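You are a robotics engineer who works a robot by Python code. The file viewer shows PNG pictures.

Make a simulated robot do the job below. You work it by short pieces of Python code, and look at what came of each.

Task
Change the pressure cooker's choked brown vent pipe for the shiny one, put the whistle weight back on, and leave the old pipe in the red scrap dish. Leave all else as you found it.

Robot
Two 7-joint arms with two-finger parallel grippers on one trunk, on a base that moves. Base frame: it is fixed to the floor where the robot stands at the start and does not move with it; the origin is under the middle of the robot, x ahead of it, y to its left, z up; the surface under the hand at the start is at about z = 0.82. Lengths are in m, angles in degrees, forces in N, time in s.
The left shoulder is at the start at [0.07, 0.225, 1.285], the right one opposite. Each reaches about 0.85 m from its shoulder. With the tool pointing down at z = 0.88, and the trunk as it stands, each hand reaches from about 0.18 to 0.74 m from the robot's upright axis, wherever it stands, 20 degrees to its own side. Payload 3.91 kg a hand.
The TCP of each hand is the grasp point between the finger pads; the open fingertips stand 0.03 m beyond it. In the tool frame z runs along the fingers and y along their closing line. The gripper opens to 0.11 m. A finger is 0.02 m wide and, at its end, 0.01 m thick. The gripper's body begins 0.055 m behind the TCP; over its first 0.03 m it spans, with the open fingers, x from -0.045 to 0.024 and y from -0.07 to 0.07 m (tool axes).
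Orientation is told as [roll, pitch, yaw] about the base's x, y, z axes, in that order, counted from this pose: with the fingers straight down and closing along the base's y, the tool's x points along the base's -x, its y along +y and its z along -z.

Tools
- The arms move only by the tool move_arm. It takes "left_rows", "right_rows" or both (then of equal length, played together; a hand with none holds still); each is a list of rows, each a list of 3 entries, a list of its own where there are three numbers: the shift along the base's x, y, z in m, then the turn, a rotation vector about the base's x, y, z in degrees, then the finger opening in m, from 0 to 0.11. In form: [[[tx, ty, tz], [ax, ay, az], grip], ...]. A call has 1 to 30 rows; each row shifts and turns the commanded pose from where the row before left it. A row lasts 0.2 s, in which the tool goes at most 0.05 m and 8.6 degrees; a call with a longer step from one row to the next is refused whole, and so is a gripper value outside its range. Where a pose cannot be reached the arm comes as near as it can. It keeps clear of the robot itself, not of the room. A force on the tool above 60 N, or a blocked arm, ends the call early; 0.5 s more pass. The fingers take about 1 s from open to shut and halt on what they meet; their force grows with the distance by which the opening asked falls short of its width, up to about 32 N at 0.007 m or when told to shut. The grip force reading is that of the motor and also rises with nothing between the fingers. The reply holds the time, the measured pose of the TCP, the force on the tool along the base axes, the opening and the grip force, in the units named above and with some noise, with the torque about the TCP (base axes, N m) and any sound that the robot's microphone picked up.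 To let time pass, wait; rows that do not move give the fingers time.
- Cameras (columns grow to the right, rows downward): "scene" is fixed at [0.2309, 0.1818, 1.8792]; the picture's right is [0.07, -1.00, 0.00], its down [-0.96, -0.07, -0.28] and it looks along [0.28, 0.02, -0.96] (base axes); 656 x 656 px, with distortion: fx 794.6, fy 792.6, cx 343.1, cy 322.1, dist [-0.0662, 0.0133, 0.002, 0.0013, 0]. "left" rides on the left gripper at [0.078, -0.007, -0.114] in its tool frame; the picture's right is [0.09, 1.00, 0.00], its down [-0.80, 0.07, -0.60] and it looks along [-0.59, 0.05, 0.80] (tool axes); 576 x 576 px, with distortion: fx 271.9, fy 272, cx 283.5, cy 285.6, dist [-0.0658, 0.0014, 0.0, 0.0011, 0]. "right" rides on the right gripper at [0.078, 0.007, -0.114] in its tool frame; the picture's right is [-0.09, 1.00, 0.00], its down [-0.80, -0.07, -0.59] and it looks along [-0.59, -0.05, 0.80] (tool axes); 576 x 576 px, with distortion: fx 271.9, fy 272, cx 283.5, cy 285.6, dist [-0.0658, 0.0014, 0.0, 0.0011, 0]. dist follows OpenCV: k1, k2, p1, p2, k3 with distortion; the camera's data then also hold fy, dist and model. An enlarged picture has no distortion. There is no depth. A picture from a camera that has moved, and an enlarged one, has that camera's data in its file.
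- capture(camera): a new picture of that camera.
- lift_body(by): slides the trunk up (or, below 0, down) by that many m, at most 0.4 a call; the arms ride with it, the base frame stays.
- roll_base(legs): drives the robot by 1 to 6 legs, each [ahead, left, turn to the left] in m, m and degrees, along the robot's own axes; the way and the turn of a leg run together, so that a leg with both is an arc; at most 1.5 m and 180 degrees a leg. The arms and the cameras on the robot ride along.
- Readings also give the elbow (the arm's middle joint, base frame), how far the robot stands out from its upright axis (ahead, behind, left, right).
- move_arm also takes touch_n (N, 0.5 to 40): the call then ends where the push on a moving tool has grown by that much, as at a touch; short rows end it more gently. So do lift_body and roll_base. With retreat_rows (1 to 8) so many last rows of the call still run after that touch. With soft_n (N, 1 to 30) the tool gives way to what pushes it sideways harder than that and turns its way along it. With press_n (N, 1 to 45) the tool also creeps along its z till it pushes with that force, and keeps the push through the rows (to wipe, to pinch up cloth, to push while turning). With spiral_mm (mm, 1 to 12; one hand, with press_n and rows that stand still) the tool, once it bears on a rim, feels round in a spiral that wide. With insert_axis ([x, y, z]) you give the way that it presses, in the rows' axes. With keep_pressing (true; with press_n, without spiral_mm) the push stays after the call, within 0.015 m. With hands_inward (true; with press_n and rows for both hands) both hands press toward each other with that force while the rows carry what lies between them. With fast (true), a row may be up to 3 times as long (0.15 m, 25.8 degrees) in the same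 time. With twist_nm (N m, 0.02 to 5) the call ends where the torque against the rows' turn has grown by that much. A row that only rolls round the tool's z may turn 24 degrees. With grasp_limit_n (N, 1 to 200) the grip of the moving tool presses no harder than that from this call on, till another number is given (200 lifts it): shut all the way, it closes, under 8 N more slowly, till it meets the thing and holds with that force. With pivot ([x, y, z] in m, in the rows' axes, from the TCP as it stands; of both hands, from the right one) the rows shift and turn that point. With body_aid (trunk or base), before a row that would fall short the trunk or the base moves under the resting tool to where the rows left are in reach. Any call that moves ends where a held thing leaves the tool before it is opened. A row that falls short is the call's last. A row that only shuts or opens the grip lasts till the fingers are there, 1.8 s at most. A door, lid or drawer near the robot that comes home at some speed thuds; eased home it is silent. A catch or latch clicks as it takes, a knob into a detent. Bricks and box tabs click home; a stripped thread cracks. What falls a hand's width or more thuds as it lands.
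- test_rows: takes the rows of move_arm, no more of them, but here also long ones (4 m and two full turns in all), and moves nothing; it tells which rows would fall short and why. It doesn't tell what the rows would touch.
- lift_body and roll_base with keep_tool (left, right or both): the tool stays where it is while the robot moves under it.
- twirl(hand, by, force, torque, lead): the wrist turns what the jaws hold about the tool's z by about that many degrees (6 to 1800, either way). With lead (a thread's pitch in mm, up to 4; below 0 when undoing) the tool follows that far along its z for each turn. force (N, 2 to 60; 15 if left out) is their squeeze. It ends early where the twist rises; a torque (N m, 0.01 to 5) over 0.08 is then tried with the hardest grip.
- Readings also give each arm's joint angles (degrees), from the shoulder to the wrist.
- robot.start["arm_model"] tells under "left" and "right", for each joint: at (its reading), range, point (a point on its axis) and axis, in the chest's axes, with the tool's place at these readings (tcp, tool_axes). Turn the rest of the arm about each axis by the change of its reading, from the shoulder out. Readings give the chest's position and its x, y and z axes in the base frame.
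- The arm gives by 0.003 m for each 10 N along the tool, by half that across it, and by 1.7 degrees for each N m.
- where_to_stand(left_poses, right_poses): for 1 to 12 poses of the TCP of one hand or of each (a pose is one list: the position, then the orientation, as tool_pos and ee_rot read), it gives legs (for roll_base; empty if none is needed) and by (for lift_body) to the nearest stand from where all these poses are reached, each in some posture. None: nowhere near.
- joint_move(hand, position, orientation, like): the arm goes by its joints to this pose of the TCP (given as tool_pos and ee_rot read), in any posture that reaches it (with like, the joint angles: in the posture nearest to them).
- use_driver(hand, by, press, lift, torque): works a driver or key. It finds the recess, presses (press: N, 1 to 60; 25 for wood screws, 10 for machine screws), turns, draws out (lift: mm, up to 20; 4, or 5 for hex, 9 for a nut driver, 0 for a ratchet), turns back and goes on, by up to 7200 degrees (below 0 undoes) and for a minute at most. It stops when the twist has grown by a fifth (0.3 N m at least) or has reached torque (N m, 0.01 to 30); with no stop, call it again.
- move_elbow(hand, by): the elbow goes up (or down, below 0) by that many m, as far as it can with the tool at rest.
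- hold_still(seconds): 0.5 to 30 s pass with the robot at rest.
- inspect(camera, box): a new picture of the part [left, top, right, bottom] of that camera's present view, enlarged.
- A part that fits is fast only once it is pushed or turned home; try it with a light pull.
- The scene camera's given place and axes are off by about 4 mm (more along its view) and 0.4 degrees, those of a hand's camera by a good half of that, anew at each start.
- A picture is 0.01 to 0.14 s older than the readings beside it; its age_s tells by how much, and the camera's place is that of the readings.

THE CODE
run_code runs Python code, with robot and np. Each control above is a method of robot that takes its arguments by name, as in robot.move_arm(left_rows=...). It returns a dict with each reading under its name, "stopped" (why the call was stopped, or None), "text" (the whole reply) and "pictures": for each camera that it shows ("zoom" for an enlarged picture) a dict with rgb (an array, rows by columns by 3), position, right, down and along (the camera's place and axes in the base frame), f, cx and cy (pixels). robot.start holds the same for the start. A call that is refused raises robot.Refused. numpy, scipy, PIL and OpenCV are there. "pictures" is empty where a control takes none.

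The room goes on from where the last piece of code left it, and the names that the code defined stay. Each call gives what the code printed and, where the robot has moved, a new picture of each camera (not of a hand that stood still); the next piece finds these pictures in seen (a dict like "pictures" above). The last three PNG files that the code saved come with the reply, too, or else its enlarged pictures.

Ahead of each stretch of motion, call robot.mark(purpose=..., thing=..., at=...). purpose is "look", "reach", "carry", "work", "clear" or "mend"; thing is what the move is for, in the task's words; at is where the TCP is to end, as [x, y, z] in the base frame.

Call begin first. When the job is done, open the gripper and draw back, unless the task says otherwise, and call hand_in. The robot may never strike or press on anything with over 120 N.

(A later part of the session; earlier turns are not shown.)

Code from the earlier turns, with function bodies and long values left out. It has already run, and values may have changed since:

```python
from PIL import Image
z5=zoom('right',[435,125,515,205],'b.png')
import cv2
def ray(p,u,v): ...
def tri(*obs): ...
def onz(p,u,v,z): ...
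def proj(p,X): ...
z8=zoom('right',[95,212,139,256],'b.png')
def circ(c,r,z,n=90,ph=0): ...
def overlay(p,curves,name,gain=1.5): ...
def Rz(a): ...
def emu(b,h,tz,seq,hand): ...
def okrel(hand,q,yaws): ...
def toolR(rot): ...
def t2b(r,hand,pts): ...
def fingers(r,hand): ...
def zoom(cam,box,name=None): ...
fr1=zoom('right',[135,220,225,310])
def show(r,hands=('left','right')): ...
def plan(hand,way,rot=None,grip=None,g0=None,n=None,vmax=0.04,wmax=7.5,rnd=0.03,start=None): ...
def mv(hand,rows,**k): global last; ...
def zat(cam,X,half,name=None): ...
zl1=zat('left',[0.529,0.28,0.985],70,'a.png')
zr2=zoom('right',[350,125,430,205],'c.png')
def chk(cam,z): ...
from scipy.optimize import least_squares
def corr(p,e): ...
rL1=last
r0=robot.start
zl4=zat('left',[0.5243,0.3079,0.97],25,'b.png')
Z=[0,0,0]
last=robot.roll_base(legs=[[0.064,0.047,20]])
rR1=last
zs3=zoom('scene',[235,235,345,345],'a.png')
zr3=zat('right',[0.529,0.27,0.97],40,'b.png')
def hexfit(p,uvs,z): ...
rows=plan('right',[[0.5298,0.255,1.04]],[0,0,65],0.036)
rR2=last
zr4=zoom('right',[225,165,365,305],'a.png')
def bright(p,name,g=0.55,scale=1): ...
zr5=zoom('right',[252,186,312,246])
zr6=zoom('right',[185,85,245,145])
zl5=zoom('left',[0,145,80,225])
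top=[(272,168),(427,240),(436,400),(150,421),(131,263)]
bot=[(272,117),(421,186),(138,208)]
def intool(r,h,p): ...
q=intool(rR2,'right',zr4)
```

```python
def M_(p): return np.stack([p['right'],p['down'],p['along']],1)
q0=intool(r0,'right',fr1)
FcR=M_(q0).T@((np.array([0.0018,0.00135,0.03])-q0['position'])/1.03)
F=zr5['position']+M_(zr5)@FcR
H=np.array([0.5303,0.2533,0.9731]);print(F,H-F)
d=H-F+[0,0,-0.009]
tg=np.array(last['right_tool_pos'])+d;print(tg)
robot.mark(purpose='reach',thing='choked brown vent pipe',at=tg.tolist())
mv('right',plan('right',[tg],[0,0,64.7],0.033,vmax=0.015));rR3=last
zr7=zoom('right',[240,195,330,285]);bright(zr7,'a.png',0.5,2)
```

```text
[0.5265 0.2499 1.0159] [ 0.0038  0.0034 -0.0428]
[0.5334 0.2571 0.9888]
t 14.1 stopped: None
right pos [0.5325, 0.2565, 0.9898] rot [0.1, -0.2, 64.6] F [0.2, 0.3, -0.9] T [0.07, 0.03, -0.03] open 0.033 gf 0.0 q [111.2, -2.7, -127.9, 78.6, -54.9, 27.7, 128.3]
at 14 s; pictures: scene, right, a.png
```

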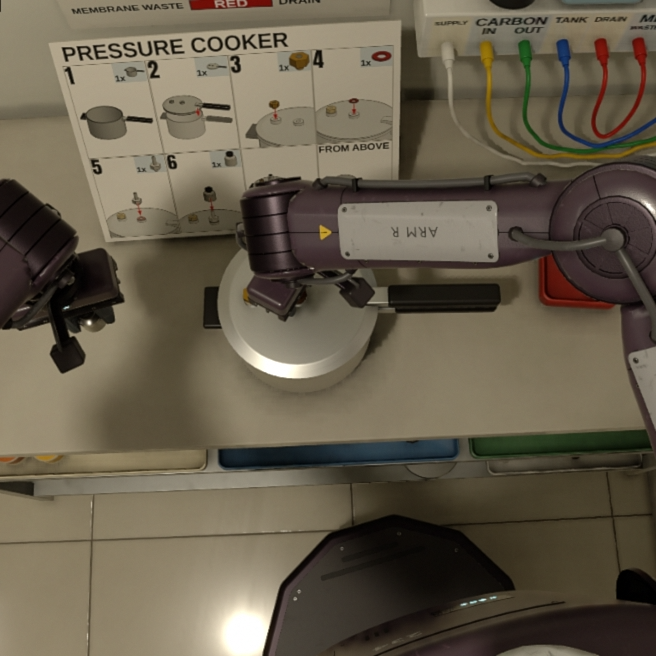

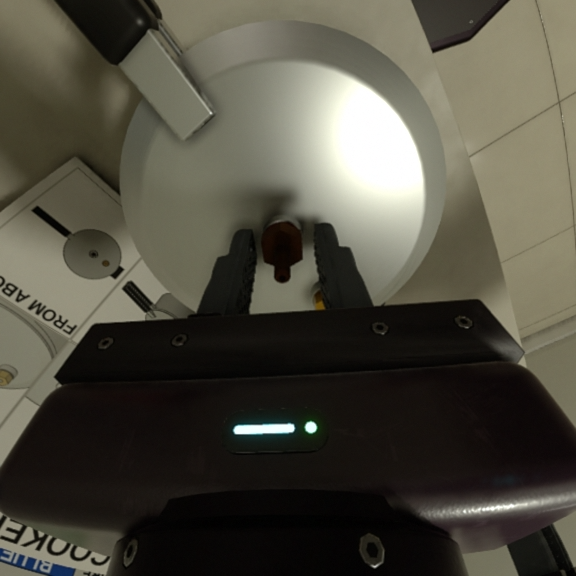

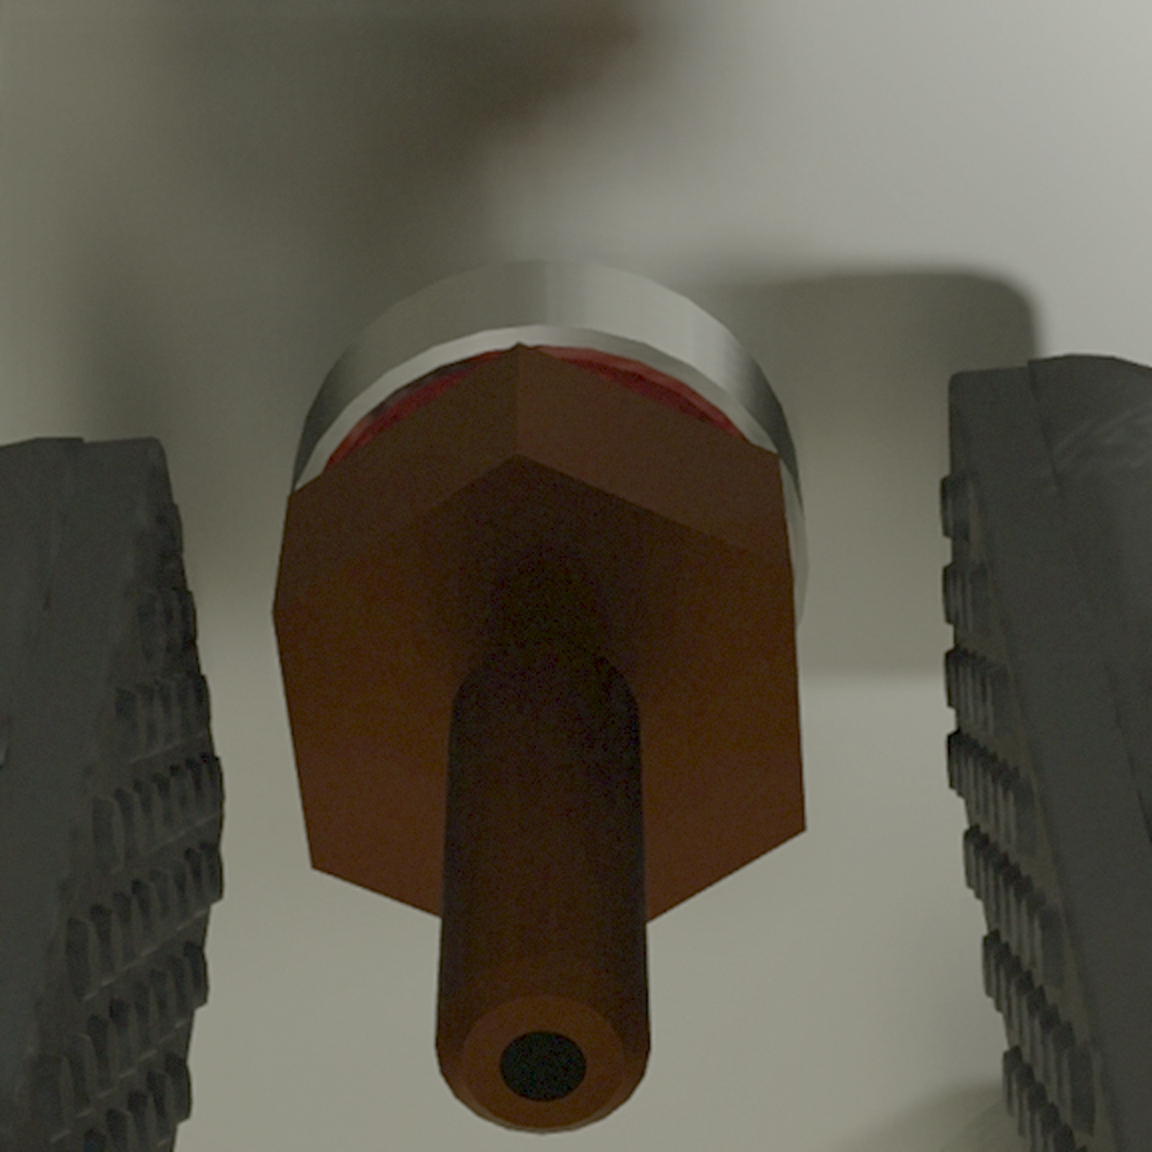

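```python
def hex3(p,uvs,af=0.022,z0=0.97):
    P=np.array([onz(p,u,v,z0)[:2] for u,v in uvs])
    def res(x):
        a=np.arctan2(P[:,1]-x[1],P[:,0]-x[0]);k=np.round((a-x[3])/(np.pi/3));b=x[3]+k*np.pi/3
        return (P-np.c_[x[0]+x[2]*np.cos(b),x[1]+x[2]*np.sin(b)]).ravel()*1e3
    A=np.c_[2*P,np.ones(len(P))];s=np.linalg.lstsq(A,(P**2).sum(1),rcond=None)[0]
    f=least_squares(res,[s[0],s[1],0.012,np.arctan2(P[0,1]-s[1],P[0,0]-s[0])],x_scale=[1e-3,1e-3,1e-3,0.1]);x=f.x
    H=p['position']+(np.array([x[0],x[1],z0])-p['position'])*af/(x[2]*3**.5)
    return H,np.degrees(x[3])%60,np.abs(f.fun).max()
h2=lambda L:[(u/2-.25,v/2-.25) for u,v in L]
H,a,e=hex3(zr7,h2([(518,454),(794,570),(805,829),(312,867),(272,613)]))
F=zr7['position']+M_(zr7)@FcR
print(H,a,e,F,H-F,Rz(-64.6)@(H-F))
for uv in h2([(160,436),(226,790),(948,374),(948,755)]): print(Rz(-64.6)@(onz(zr7,*uv,F[2])-F))
print(tri((zr7,*h2([(542,1066)])[0]),(zr5,284,484),(zr3,216,304)))
print(zr7['position'],intool(rR3,'right',zr7)['position'])
zl6=zoom('left',[0,145,80,225]);bright(zl6,'c.png',0.6)
```

```text
[0.531  0.2518 0.9733] 4.670797556229829 0.07709233130770432 [0.5298 0.2519 0.9636] [ 0.0013 -0.      0.0097] [ 0.0005 -0.0012  0.0097]
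[-0.0098 -0.0173  0.    ]
[ 0.0083 -0.017   0.    ]
[-0.0097  0.0173  0.    ]
[0.0094 0.0169 0.    ]
(array([0.5316, 0.2555, 0.9933]), [0.0016, 0.0002, 0.0018])
[0.4932 0.1881 1.1043] [ 0.0782  0.0064 -0.1148]
at 14 s; pictures: c.png
```

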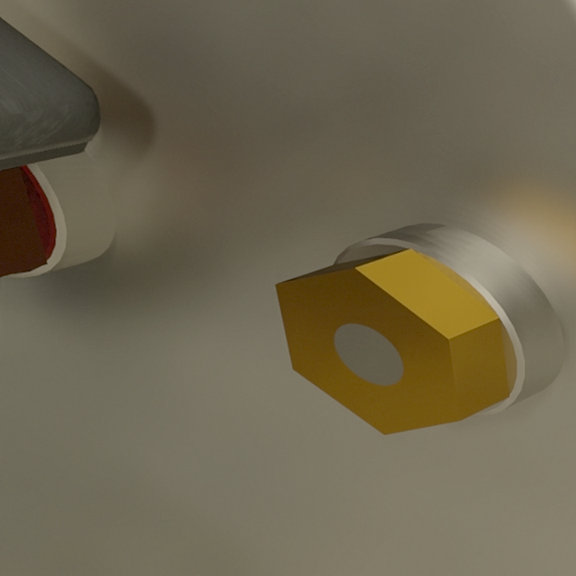

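```python
hb=onz(zl6,47,262,0.958);e_=lambda a:np.array([np.cos(np.radians(a)),np.sin(np.radians(a)),0])
cb=hb-0.0127*e_(64.6);print(cb,proj(zl6,cb+0.0127*e_(124.6)))
Fl=cb+[0,0,0.012]-(H-F)
tip=np.array([Fl+0.017*e_(154.6)+0.0095*e_(64.6)+[0,0,0.015],Fl+0.017*e_(154.6)+0.0095*e_(64.6),Fl+0.017*e_(154.6)-0.0095*e_(64.6)])
zl7=zoom('left',[0,140,48,188])
overlay(zl7,[tip,circ(cb,0.0127,0.958,6,4.6),circ(cb,0.0115,0.9565),circ(cb,0.0115,0.9505)],'a.png',2)
```

```text
[0.5328 0.25   0.958 ] [ 19.4331 165.0993]
at 14 s; pictures: a.png
```

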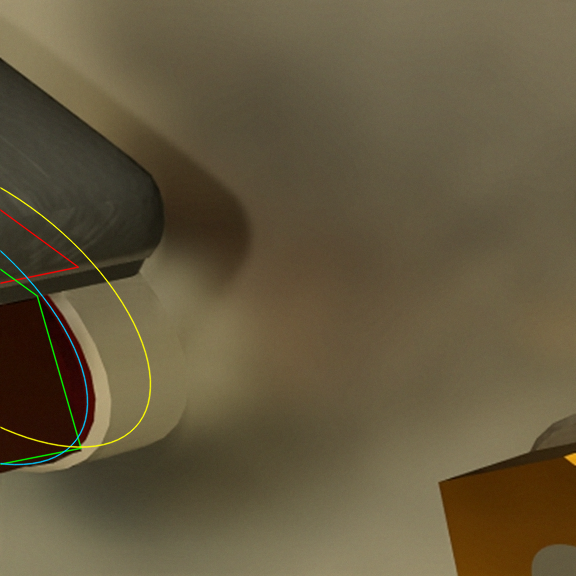

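```python
FcR=M_(q0).T@((np.array([0.0018,0.00135,0.03])-q0['position'])/1.005)
sref=zoom('scene',[400,250,510,360])
robot.mark(purpose='reach',thing='choked brown vent pipe',at=[0.533,0.2548,0.9926])
mv('right',[[[0.0005,-0.0017,0.0028],Z,0.033],[Z,Z,0.0],[Z,Z,0.0],[Z,Z,0.0]]);rR4=last
print(last['text'])
zr8=zoom('right',[240,195,330,285]);bright(zr8,'a.png',0.5,2)
zl8=zoom('left',[0,140,48,188]);bright(zl8,'b.png',0.6)
```

```text
t 15.4 stopped: None
right pos [0.5324, 0.2549, 0.9922] rot [0.1, -0.1, 64.7] F [-1.5, 0.6, 0.0] T [0.03, 0.02, -0.02] open 0.0231 gf 32.3 q [111.6, -2.2, -127.7, 79.0, -55.2, 27.9, 128.2]
t: 15.4
left_tool_pos: [0.4666, 0.4781, 1.0535]
left_ee_rot: [0.0, -0.1, 20.0]
left_ft_force: [-0.2, 0.4, -1.6]
left_mean force: [0.2, 0.18, -0.86]
left_wrist_torque: [-0.03, 0.01, -0.03]
left_opening: 0.0286
left_grasp_force: 15.5
left_joint angles: [-54.3, 144.6, 42.2, 93.7, -63.0, 26.5, 142.6]
left_elbow: [0.1887, 0.5175, 1.418]
right_tool_pos: [0.5324, 0.2549, 0.9922]
right_ee_rot: [0.1, -0.1, 64.7]
right_ft_force: [-1.5, 0.6, 0.0]
right_mean force: [-0.91, 0.11, 0.48]
right_wrist_torque: [0.03, 0.02, -0.02]
right_opening: 0.0231
right_grasp_force: 32.3
right_joint angles: [111.6, -2.2, -127.7, 79.0, -55.2, 27.9, 128.2]
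right_elbow: [0.4532, -0.0063, 1.3836]
right joints allow a turn about the tool's z of: [60.0, -310.0]
trunk travel left (down, up): [-0.78, 0.16]
robot x, y, heading: [0.054, 0.0603, 19.8]
stands out: [0.583, 0.265, 0.471, 0.287]
chest position: [0.0599, 0.0606, 1.2849]
chest axes: [[0.9397, 0.3419, -0.0046], [-0.3419, 0.9397, -0.0015], [0.0038, 0.003, 1.0]]
at 15 s; pictures: scene, right, a.png, b.png
```

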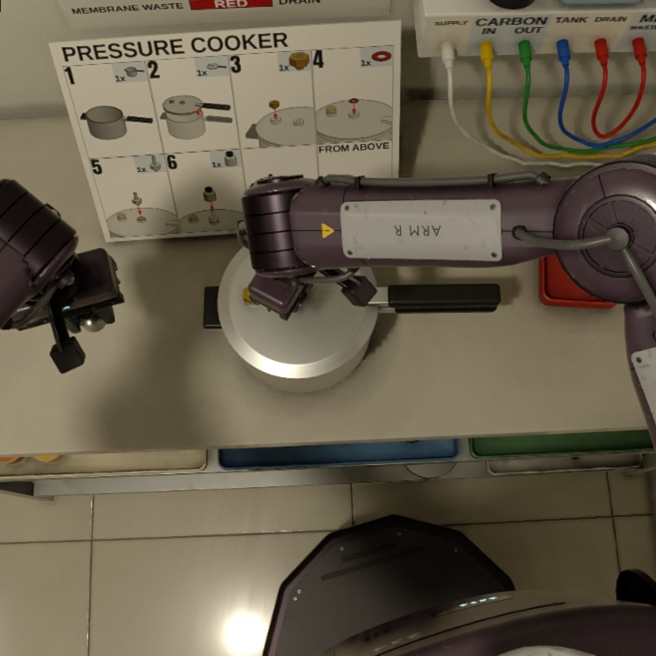

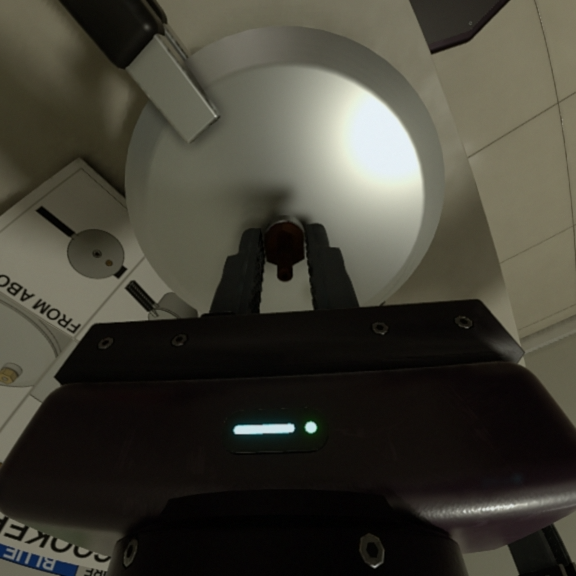

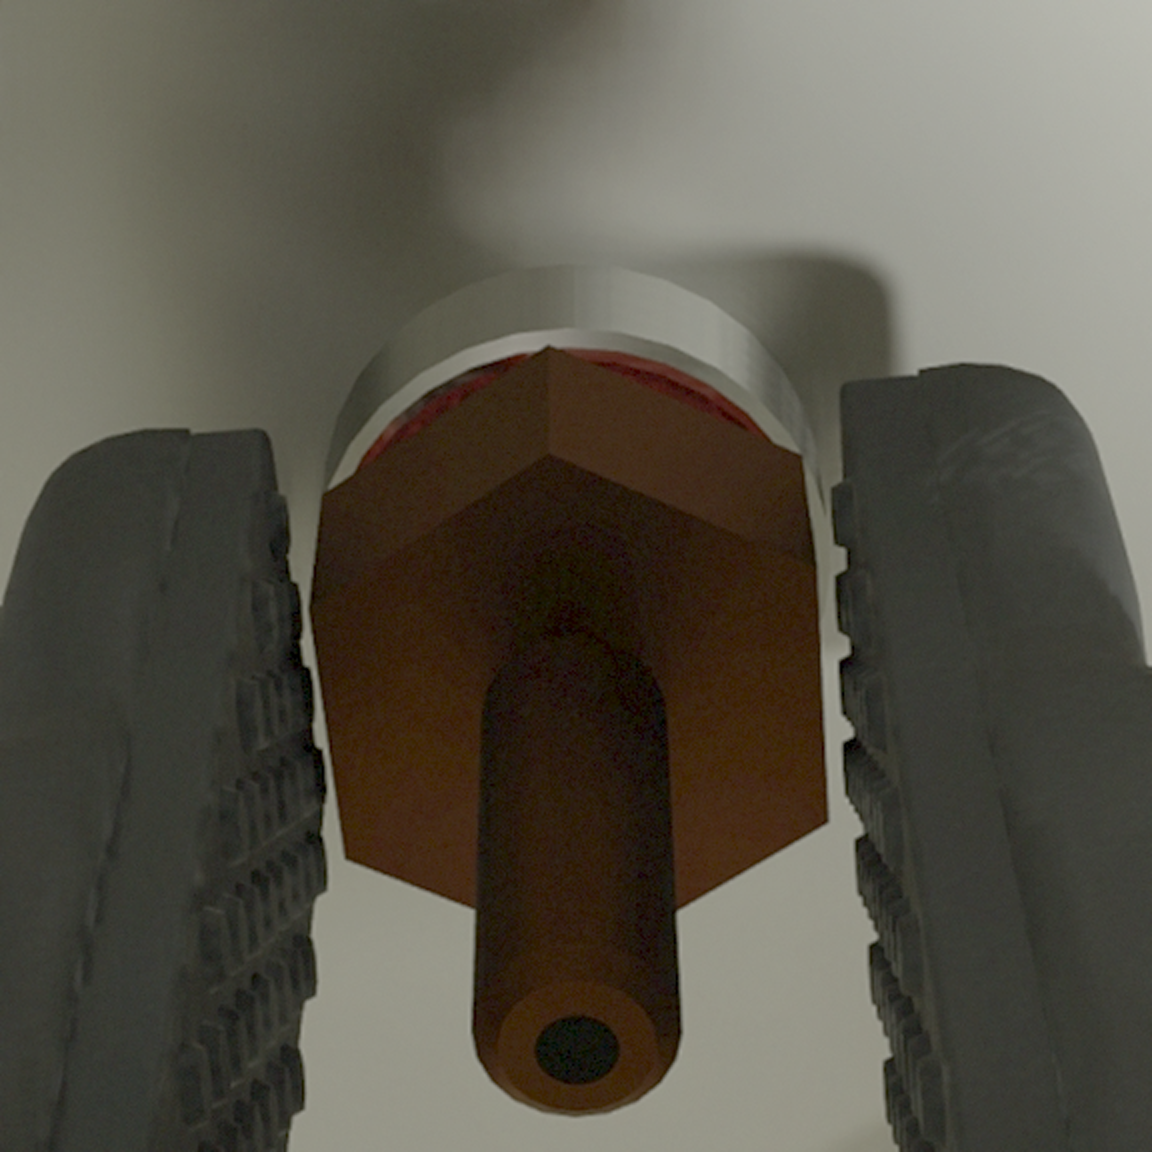

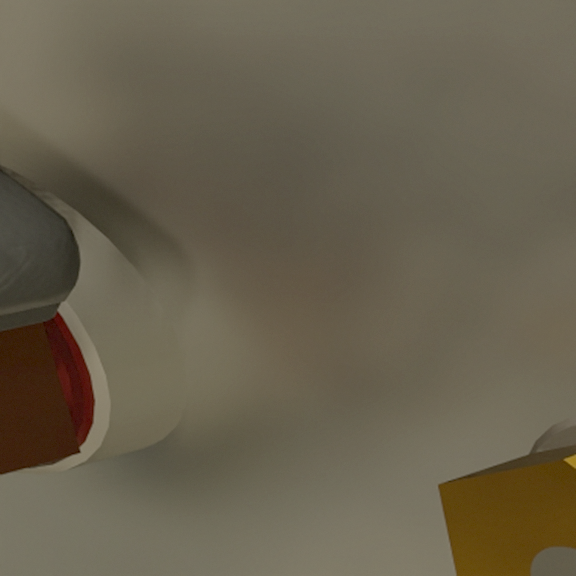

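```python
H8,a,e=hex3(zr8,h2([(549,454),(818,568),(828,820),(346,857),(309,608)]))
print(H8,a,e,Rz(-64.6)@(H8-zr8['position']-M_(zr8)@FcR))
# left camera shifted so that its hex agrees with H8
def shifted(p,d): q=dict(p);q['position']=p['position']+d;return q
for zl_,zr_,H_,uvl,uvr,w in [(zl8,zr8,H8,(55,317),(840,382),0.0129),(zl7,zr7,H,(138,275),(948,374),0.0178)]:
    hbz=H_[2]-0.012
    d=(H_+0.0127*e_(64.6)-[0,0,0.012])-onz(zl_,80,451,hbz);ql=shifted(zl_,d)
    print('shift',d)
    for dz in [-0.004,-0.002,0,0.002,0.004]:
        near=onz(zr_,*h2([uvr])[0],hbz+dz)
        print(dz,Rz(-64.6)@(near-H_),proj(ql,near+0.02*e_(64.6)),uvl)
hbz=H8[2]-0.012;ql=shifted(zl8,(H8+0.0127*e_(64.6)-[0,0,0.012])-onz(zl8,80,451,hbz))
cs=[circ(H8,0.0127,hbz,6,4.6),circ(H8,0.012,hbz-0.003),circ(H8,0.012,hbz-0.010),circ(H8,0.011,hbz-0.002)]
overlay(ql,cs,'a.png',2);overlay(zr8,cs,'b.png',2)
```

```text
[0.5313 0.2528 0.9719] 4.508713008037091 0.05903586146749351 [0.0005 0.0001 0.0097]
shift [-0.0004  0.0011  0.    ]
-0.004 [-0.0076  0.0131 -0.016 ] [172.9894 330.9897] (55, 317)
-0.002 [-0.0085  0.0131 -0.014 ] [138.9777 327.8562] (55, 317)
0 [-0.0094  0.013  -0.012 ] [104.2582 324.6575] (55, 317)
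0.002 [-0.0103  0.0129 -0.01  ] [ 68.8085 321.3915] (55, 317)
0.004 [-0.0112  0.0128 -0.008 ] [ 32.6054 318.0562] (55, 317)
shift [ 0.0002 -0.001   0.    ]
-0.004 [-0.0074  0.019  -0.016 ] [202.1756 283.3114] (138, 275)
-0.002 [-0.0083  0.0188 -0.014 ] [167.442  280.1177] (138, 275)
0 [-0.0092  0.0187 -0.012 ] [131.9804 276.8571] (138, 275)
0.002 [-0.0101  0.0185 -0.01  ] [ 95.7677 273.5275] (138, 275)
0.004 [-0.011   0.0183 -0.008 ] [ 58.7799 270.1266] (138, 275)
at 15 s; pictures: a.png, b.png
```

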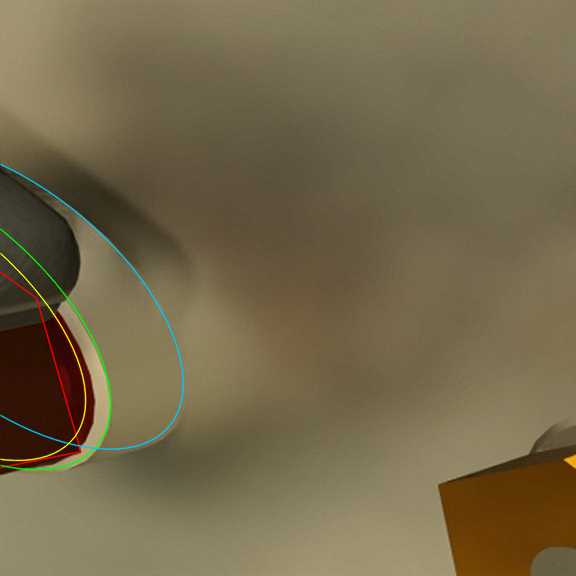

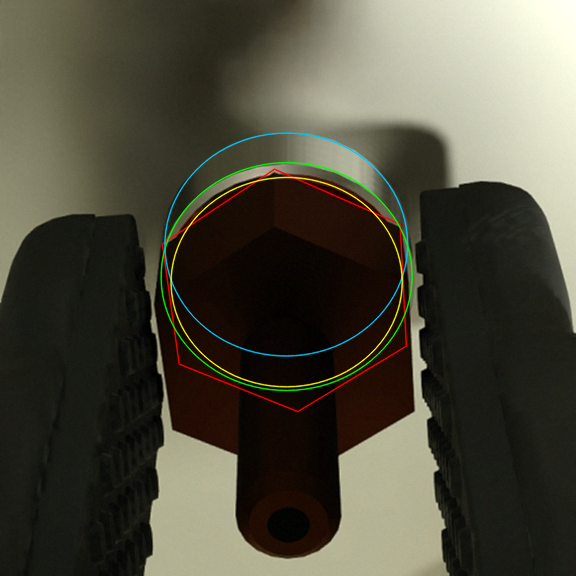

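```python
def cooker():
    z=zoom('scene',[400,250,510,360])
    a=cv2.cvtColor(sref['rgb'],cv2.COLOR_RGB2GRAY).astype(np.float32)[150:420,400:650];b=cv2.cvtColor(z['rgb'],cv2.COLOR_RGB2GRAY).astype(np.float32)
    m=cv2.matchTemplate(np.pad(b,60,mode='edge'),a,cv2.TM_CCOEFF_NORMED);_,s,_,l=cv2.minMaxLoc(m)
    print('handle end shift mm (right,down)',(l[0]-460)*0.208,(l[1]-210)*0.208,round(s,3))
cooker()
robot.mark(purpose='work',thing='choked brown vent pipe',at=list(last['right_tool_pos']))
mv('right',[[Z,[0,0,3],0.0]]*5,twist_nm=0.9)
cooker()
zr9=zoom('right',[240,195,330,285]);bright(zr9,'a.png',0.5)
```

```text
handle end shift mm (right,down) 0.0 0.0 0.998
t 16.7 stopped: None
right pos [0.5327, 0.2549, 0.9922] rot [0.1, -0.1, 79.0] F [-1.0, -0.1, 2.1] T [0.04, 0.01, -0.15] open 0.0231 gf 31.8 q [112.1, -2.8, -128.5, 78.9, -54.4, 28.7, 114.2]
handle end shift mm (right,down) 0.0 0.0 0.999
at 17 s; pictures: scene, right, a.png
```

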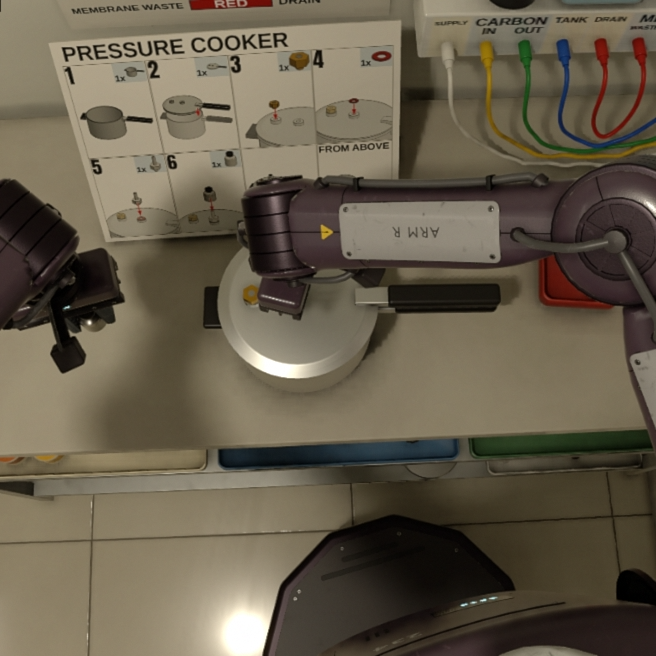

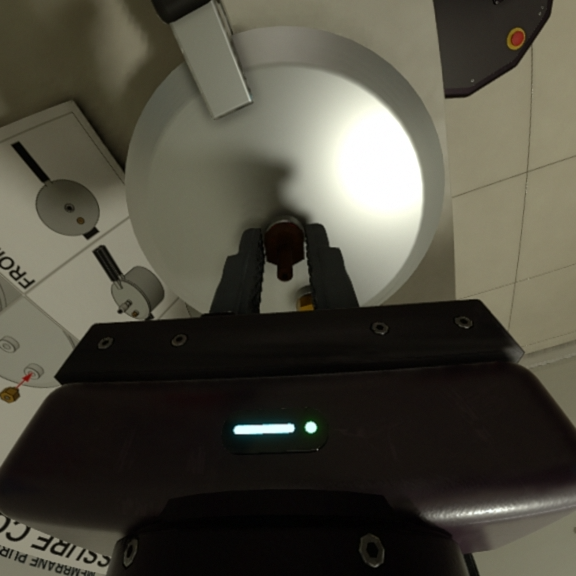

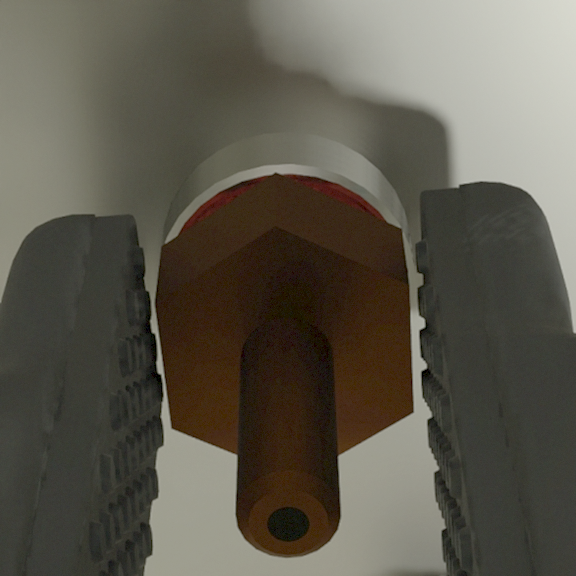

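```python
robot.mark(purpose='work',thing='choked brown vent pipe',at=[0.5326,0.2549,1.0])
last=robot.twirl(hand='right',by=-1800,force=25,lead=-1.5);print(last['text']);rR5=last
cooker()
zr10=zoom('right',[240,195,330,285]);bright(zr10,'a.png',0.5,2)
zl10=zoom('left',[0,140,48,188]);bright(zl10,'b.png',0.6)
```

```text
t: 71.8
left_tool_pos: [0.4667, 0.4782, 1.0534]
left_ee_rot: [0.0, -0.1, 20.0]
left_ft_force: [0.3, -1.2, -1.5]
left_wrist_torque: [-0.02, 0.01, -0.01]
left_opening: 0.0286
left_grasp_force: 16.2
left_joint angles: [-54.3, 144.5, 42.2, 93.8, -63.0, 26.4, 142.6]
left_elbow: [0.19, 0.5191, 1.4179]
right_tool_pos: [0.5328, 0.2557, 1.0043]
right_ee_rot: [-0.4, 0.4, 1.2]
right_ft_force: [0.0, 0.5, -0.3]
right_wrist_torque: [-0.01, -0.01, 0.01]
right_opening: 0.0236
right_grasp_force: 23.3
right_joint angles: [109.9, -1.2, -123.1, 77.1, -61.5, 26.8, -171.9]
right_elbow: [0.4582, -0.0125, 1.3775]
trunk travel left (down, up): [-0.78, 0.16]
robot x, y, heading: [0.054, 0.0603, 19.8]
stands out: [0.583, 0.265, 0.472, 0.288]
chest position: [0.0608, 0.0617, 1.285]
chest axes: [[0.9398, 0.3418, -0.0049], [-0.3418, 0.9398, -0.0014], [0.0041, 0.003, 1.0]]
fingers rolled: -1540.0
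strokes: 10
stopped: it has come off its thread and is still held
handle end shift mm (right,down) -0.208 0.0 0.999
at 72 s; pictures: scene, right, a.png, b.png
```

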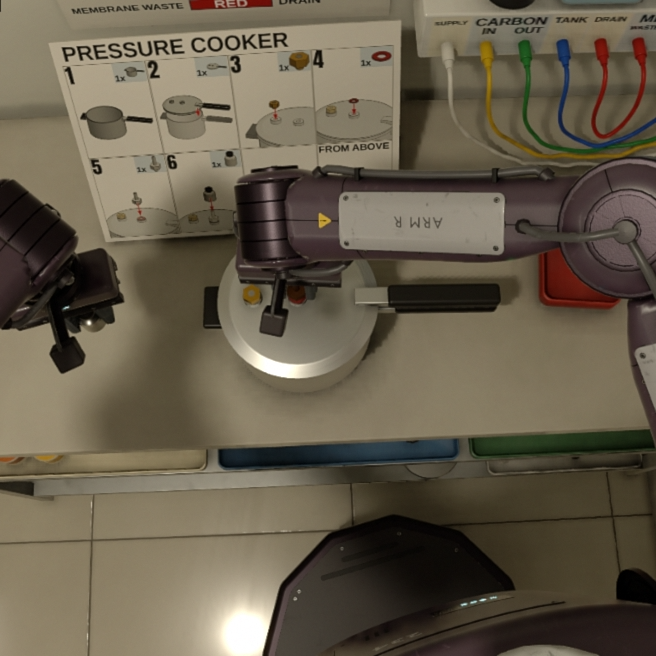

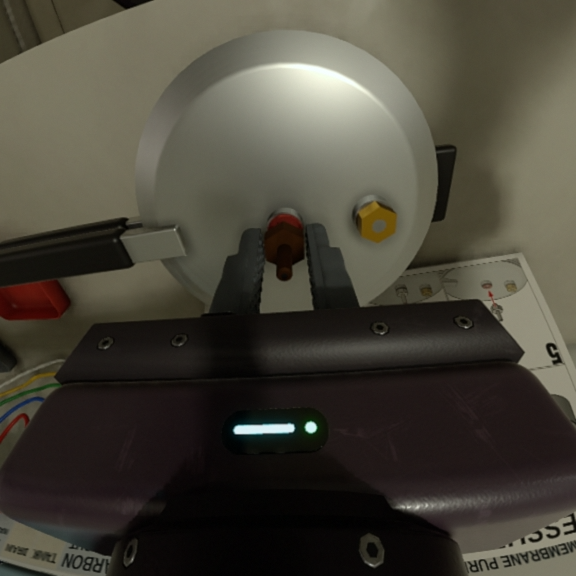

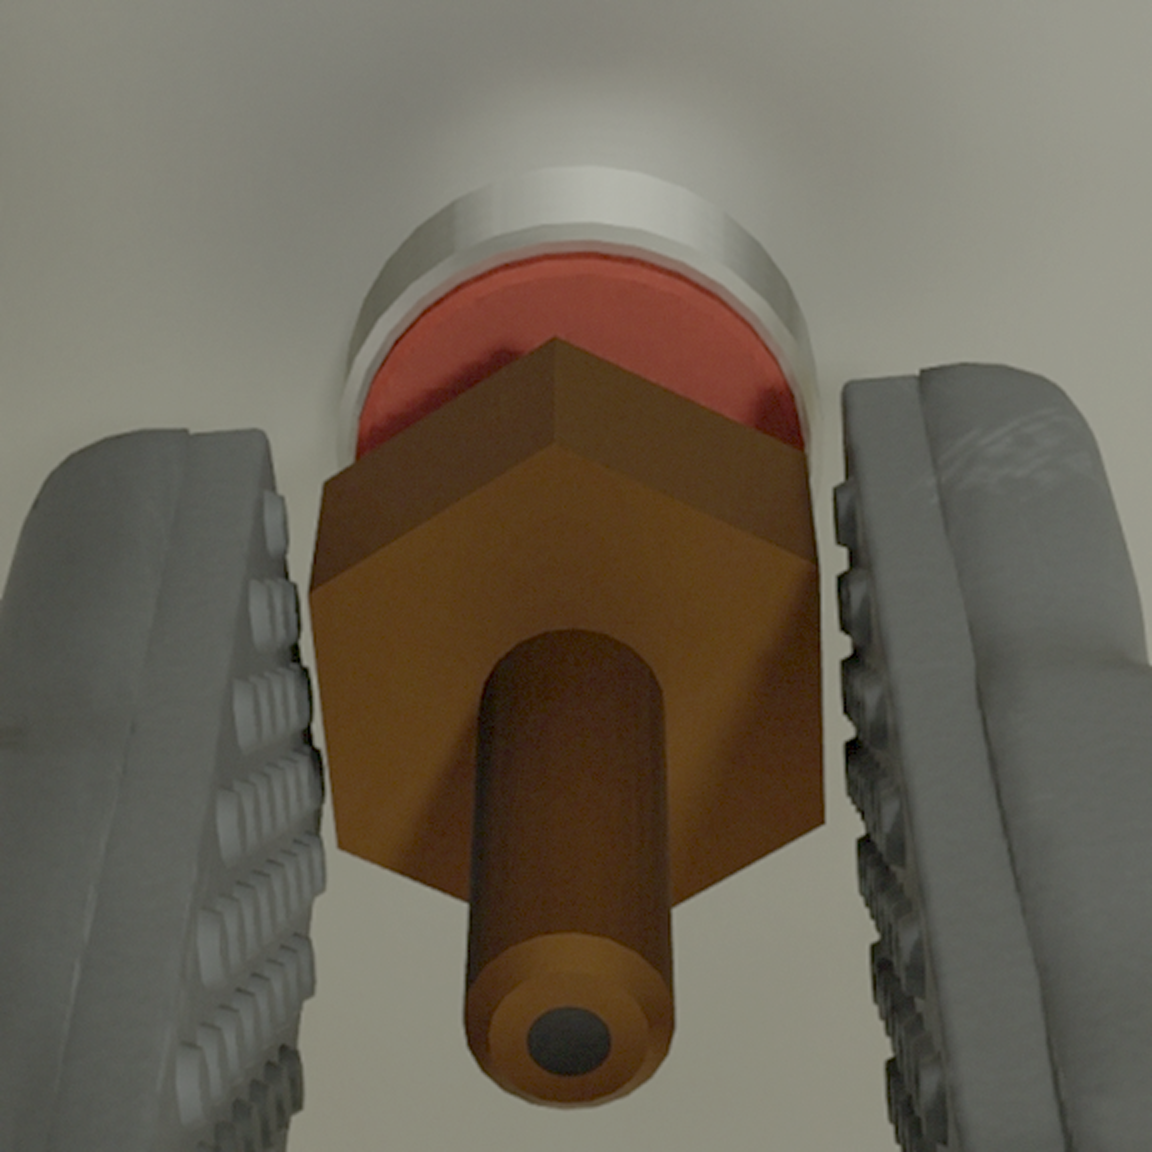

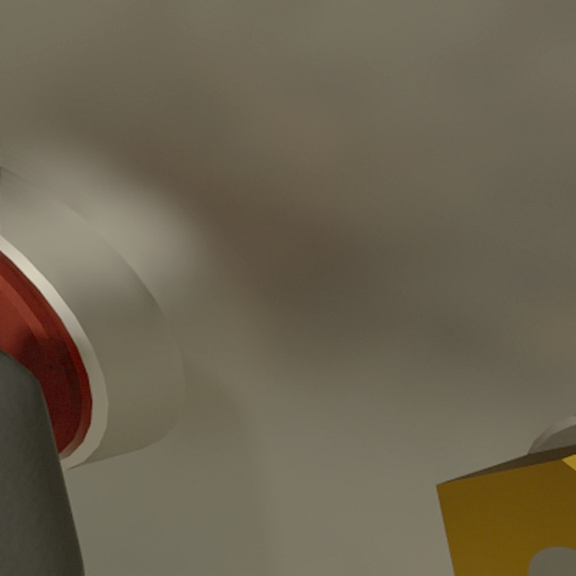

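```python
H10,a,e=hex3(zr10,h2([(555,440),(819,567),(824,822),(338,847),(308,598)]))
print(H10,a,e,H10-zr10['position']-M_(zr10)@FcR)
p=np.array(last['right_tool_pos'])
up=[[[0,0,d],Z,0.0] for d in (0.004,0.008,0.012)]
rows=up+plan('right',[[p[0],p[1],1.06],[0.64,-0.127,1.03],[0.64,-0.127,0.885]],[0,0,-84],0.0,start=p+[0,0,0.024],rnd=0.07,vmax=0.045)
print(len(rows),robot.test_rows(right_rows=rows+[[[0,0,-0.025],Z,0],[[0,0,0.06],Z,0],[[0.006,-0.216,0],Z,0],[[0,0,-0.06],Z,0]])['text'])
```

```text
[0.5294 0.2561 0.9857] 59.76063929987407 0.1851697319825707 [-0.0001  0.0001  0.0105]
17 every row is in reach
at 72 s; pictures: scene
```

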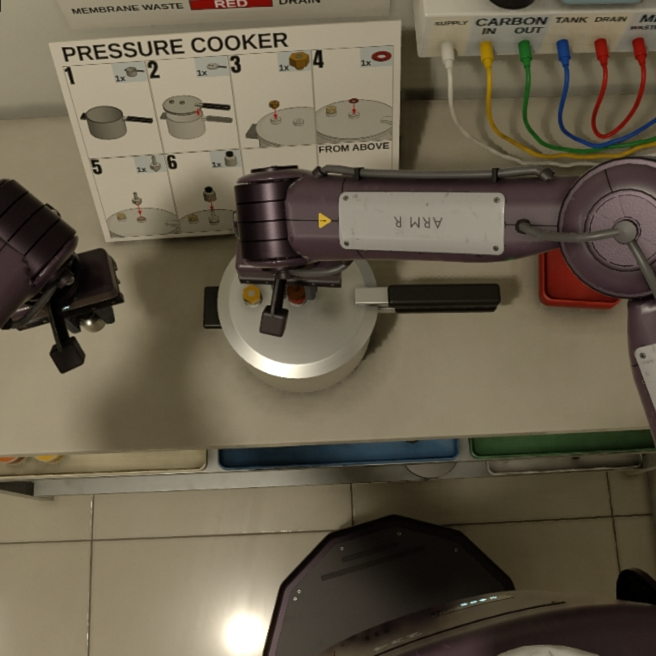

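```python
robot.mark(purpose='carry',thing='old vent pipe to the red scrap dish',at=[0.64,-0.127,0.865])
mv('right',rows);rR6=last
zs4=zoom('scene',[260,260,335,335]);bright(zs4,'a.png',0.7)
zl11=zoom('left',[0,140,48,188]);bright(zl11,'b.png',0.6)
```

```text
t 76.3 stopped: None
right pos [0.6404, -0.1264, 0.8829] rot [-0.1, -0.2, -84.1] F [-0.4, 0.0, 1.1] T [0.01, -0.01, -0.01] open 0.0237 gf 31.5 q [94.7, 56.2, -124.1, 86.1, -60.1, 4.4, -135.7]
at 76 s; pictures: scene, right, a.png, b.png
```

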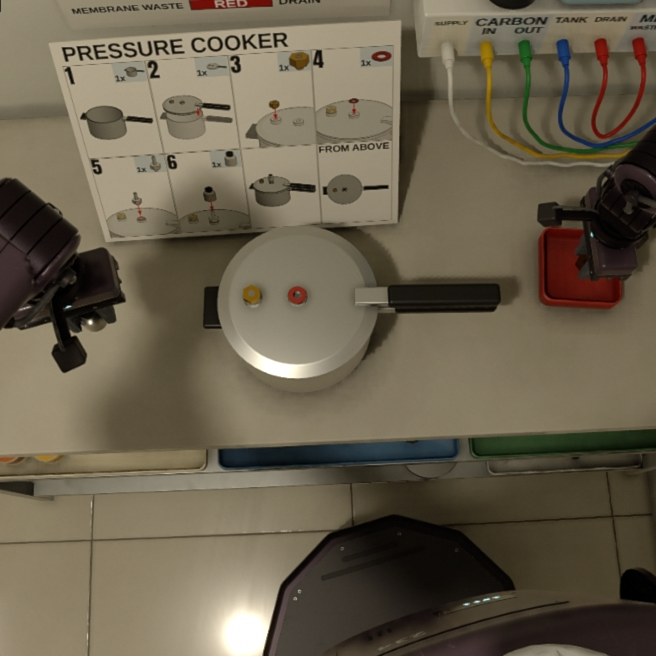

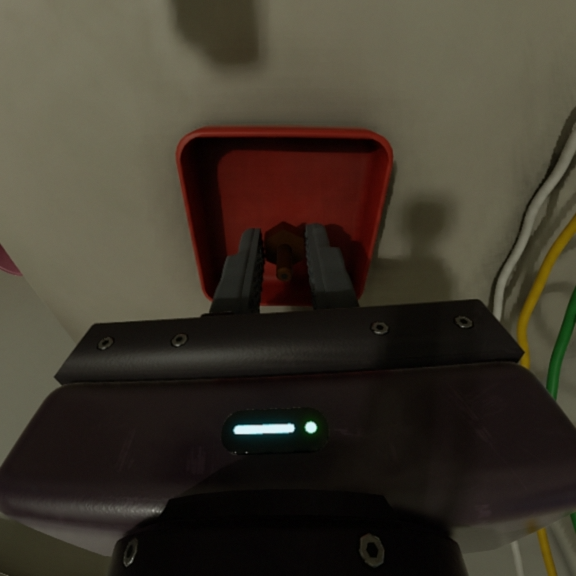

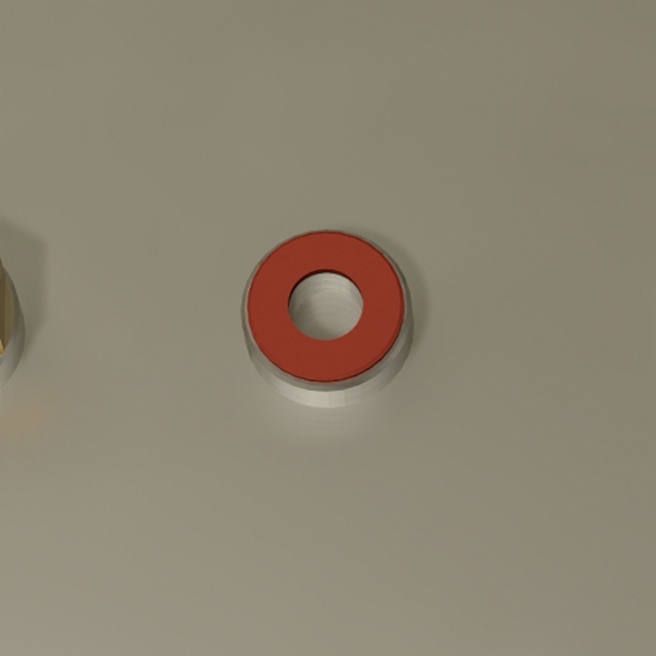

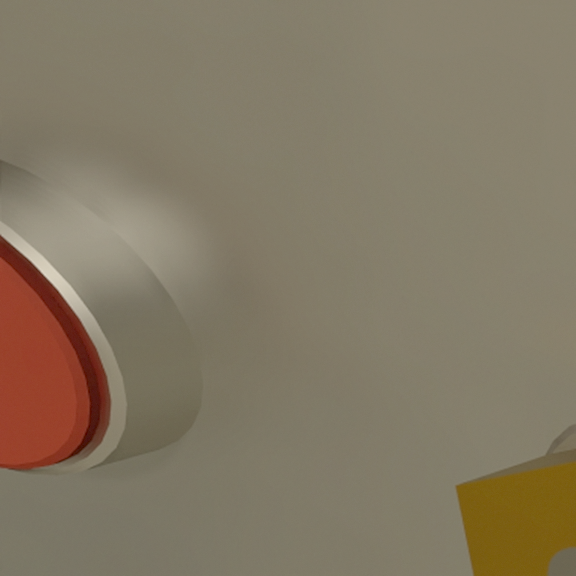

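```python
mv('right',[[[0,0,-0.005],Z,0.0]]*2+[[[0,0,-0.002],Z,0.0]]*8,touch_n=2.5)
z=zoom('right',[225,180,345,300]);bright(z,'a.png',0.5)
```

```text
t 78.7 stopped: stopped in row 9 (right hand): the force on the tool changed by as much as was asked; the commanded pose now lies on the row's line, as far along as the tool got
right pos [0.6406, -0.1269, 0.8644] rot [-0.2, -0.2, -84.1] F [-0.1, 1.2, 0.5] T [0.01, 0.0, -0.02] open 0.0237 gf 31.6 q [92.0, 55.0, -124.3, 84.2, -57.7, 4.1, -135.9]
at 79 s; pictures: scene, right, a.png
```

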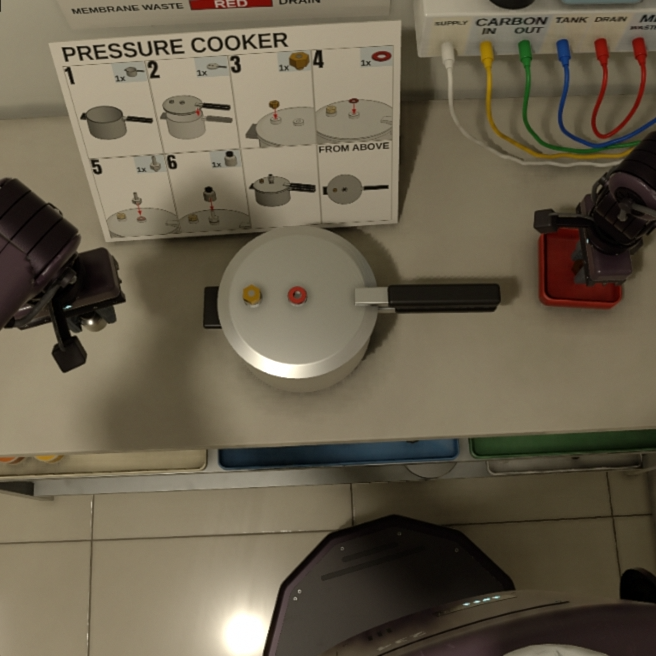

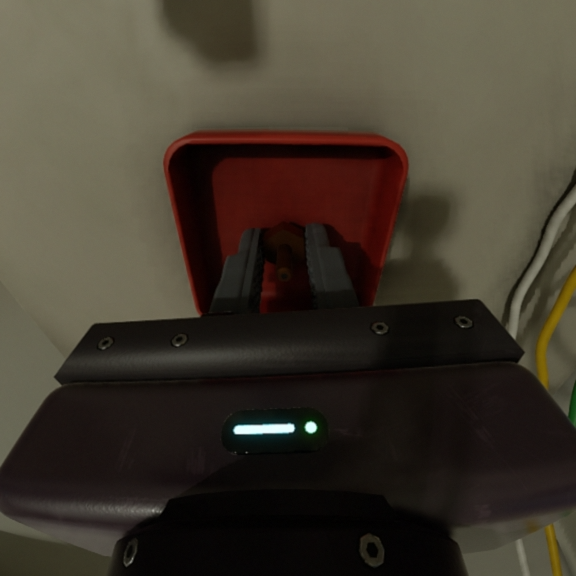

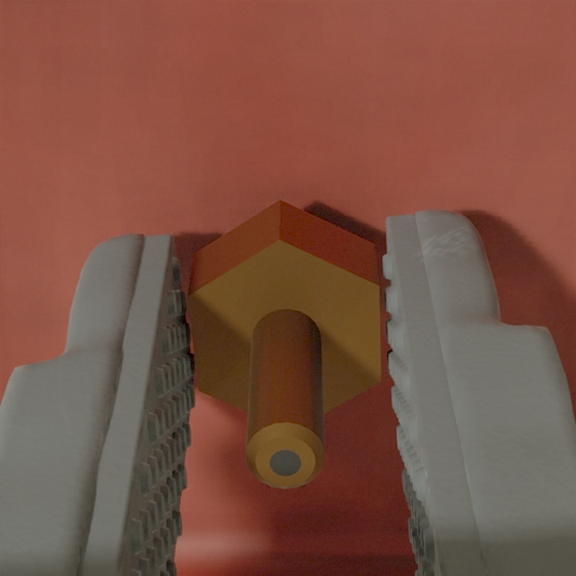

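```python
p=np.array(last['right_tool_pos'])
robot.mark(purpose='clear',thing='old vent pipe in the red scrap dish',at=[p[0],p[1],p[2]])
mv('right',[[Z,Z,0.038]])
robot.mark(purpose='reach',thing='shiny vent pipe',at=[0.647,-0.343,0.865])
mv('right',plan('right',[[p[0],p[1],0.945],[0.647,-0.342,0.945],[0.647,-0.342,0.92]],[0,0,-84],0.038,rnd=0.03,vmax=0.035));rR7=last
zn1=zoom('right',[240,160,330,250]);bright(zn1,'a.png',0.5,2)
zoom('scene',[520,215,640,335],'b.png');
```

```text
t 79.4 stopped: None
right pos [0.6409, -0.127, 0.8644] rot [-0.2, -0.2, -84.1] F [0.0, -0.4, 0.8] T [-0.01, -0.02, 0.03] open 0.0385 gf 0.1 q [92.0, 55.0, -124.2, 84.1, -57.7, 4.2, -136.0]
t 82.0 stopped: None
right pos [0.6481, -0.3422, 0.9195] rot [0.3, 0.2, -84.0] F [-0.1, -0.4, 0.3] T [-0.02, -0.02, -0.02] open 0.0385 gf 0.1 q [104.9, 76.7, -130.2, 73.5, -65.6, 10.4, -168.1]
at 82 s; pictures: scene, right, a.png, b.png
```

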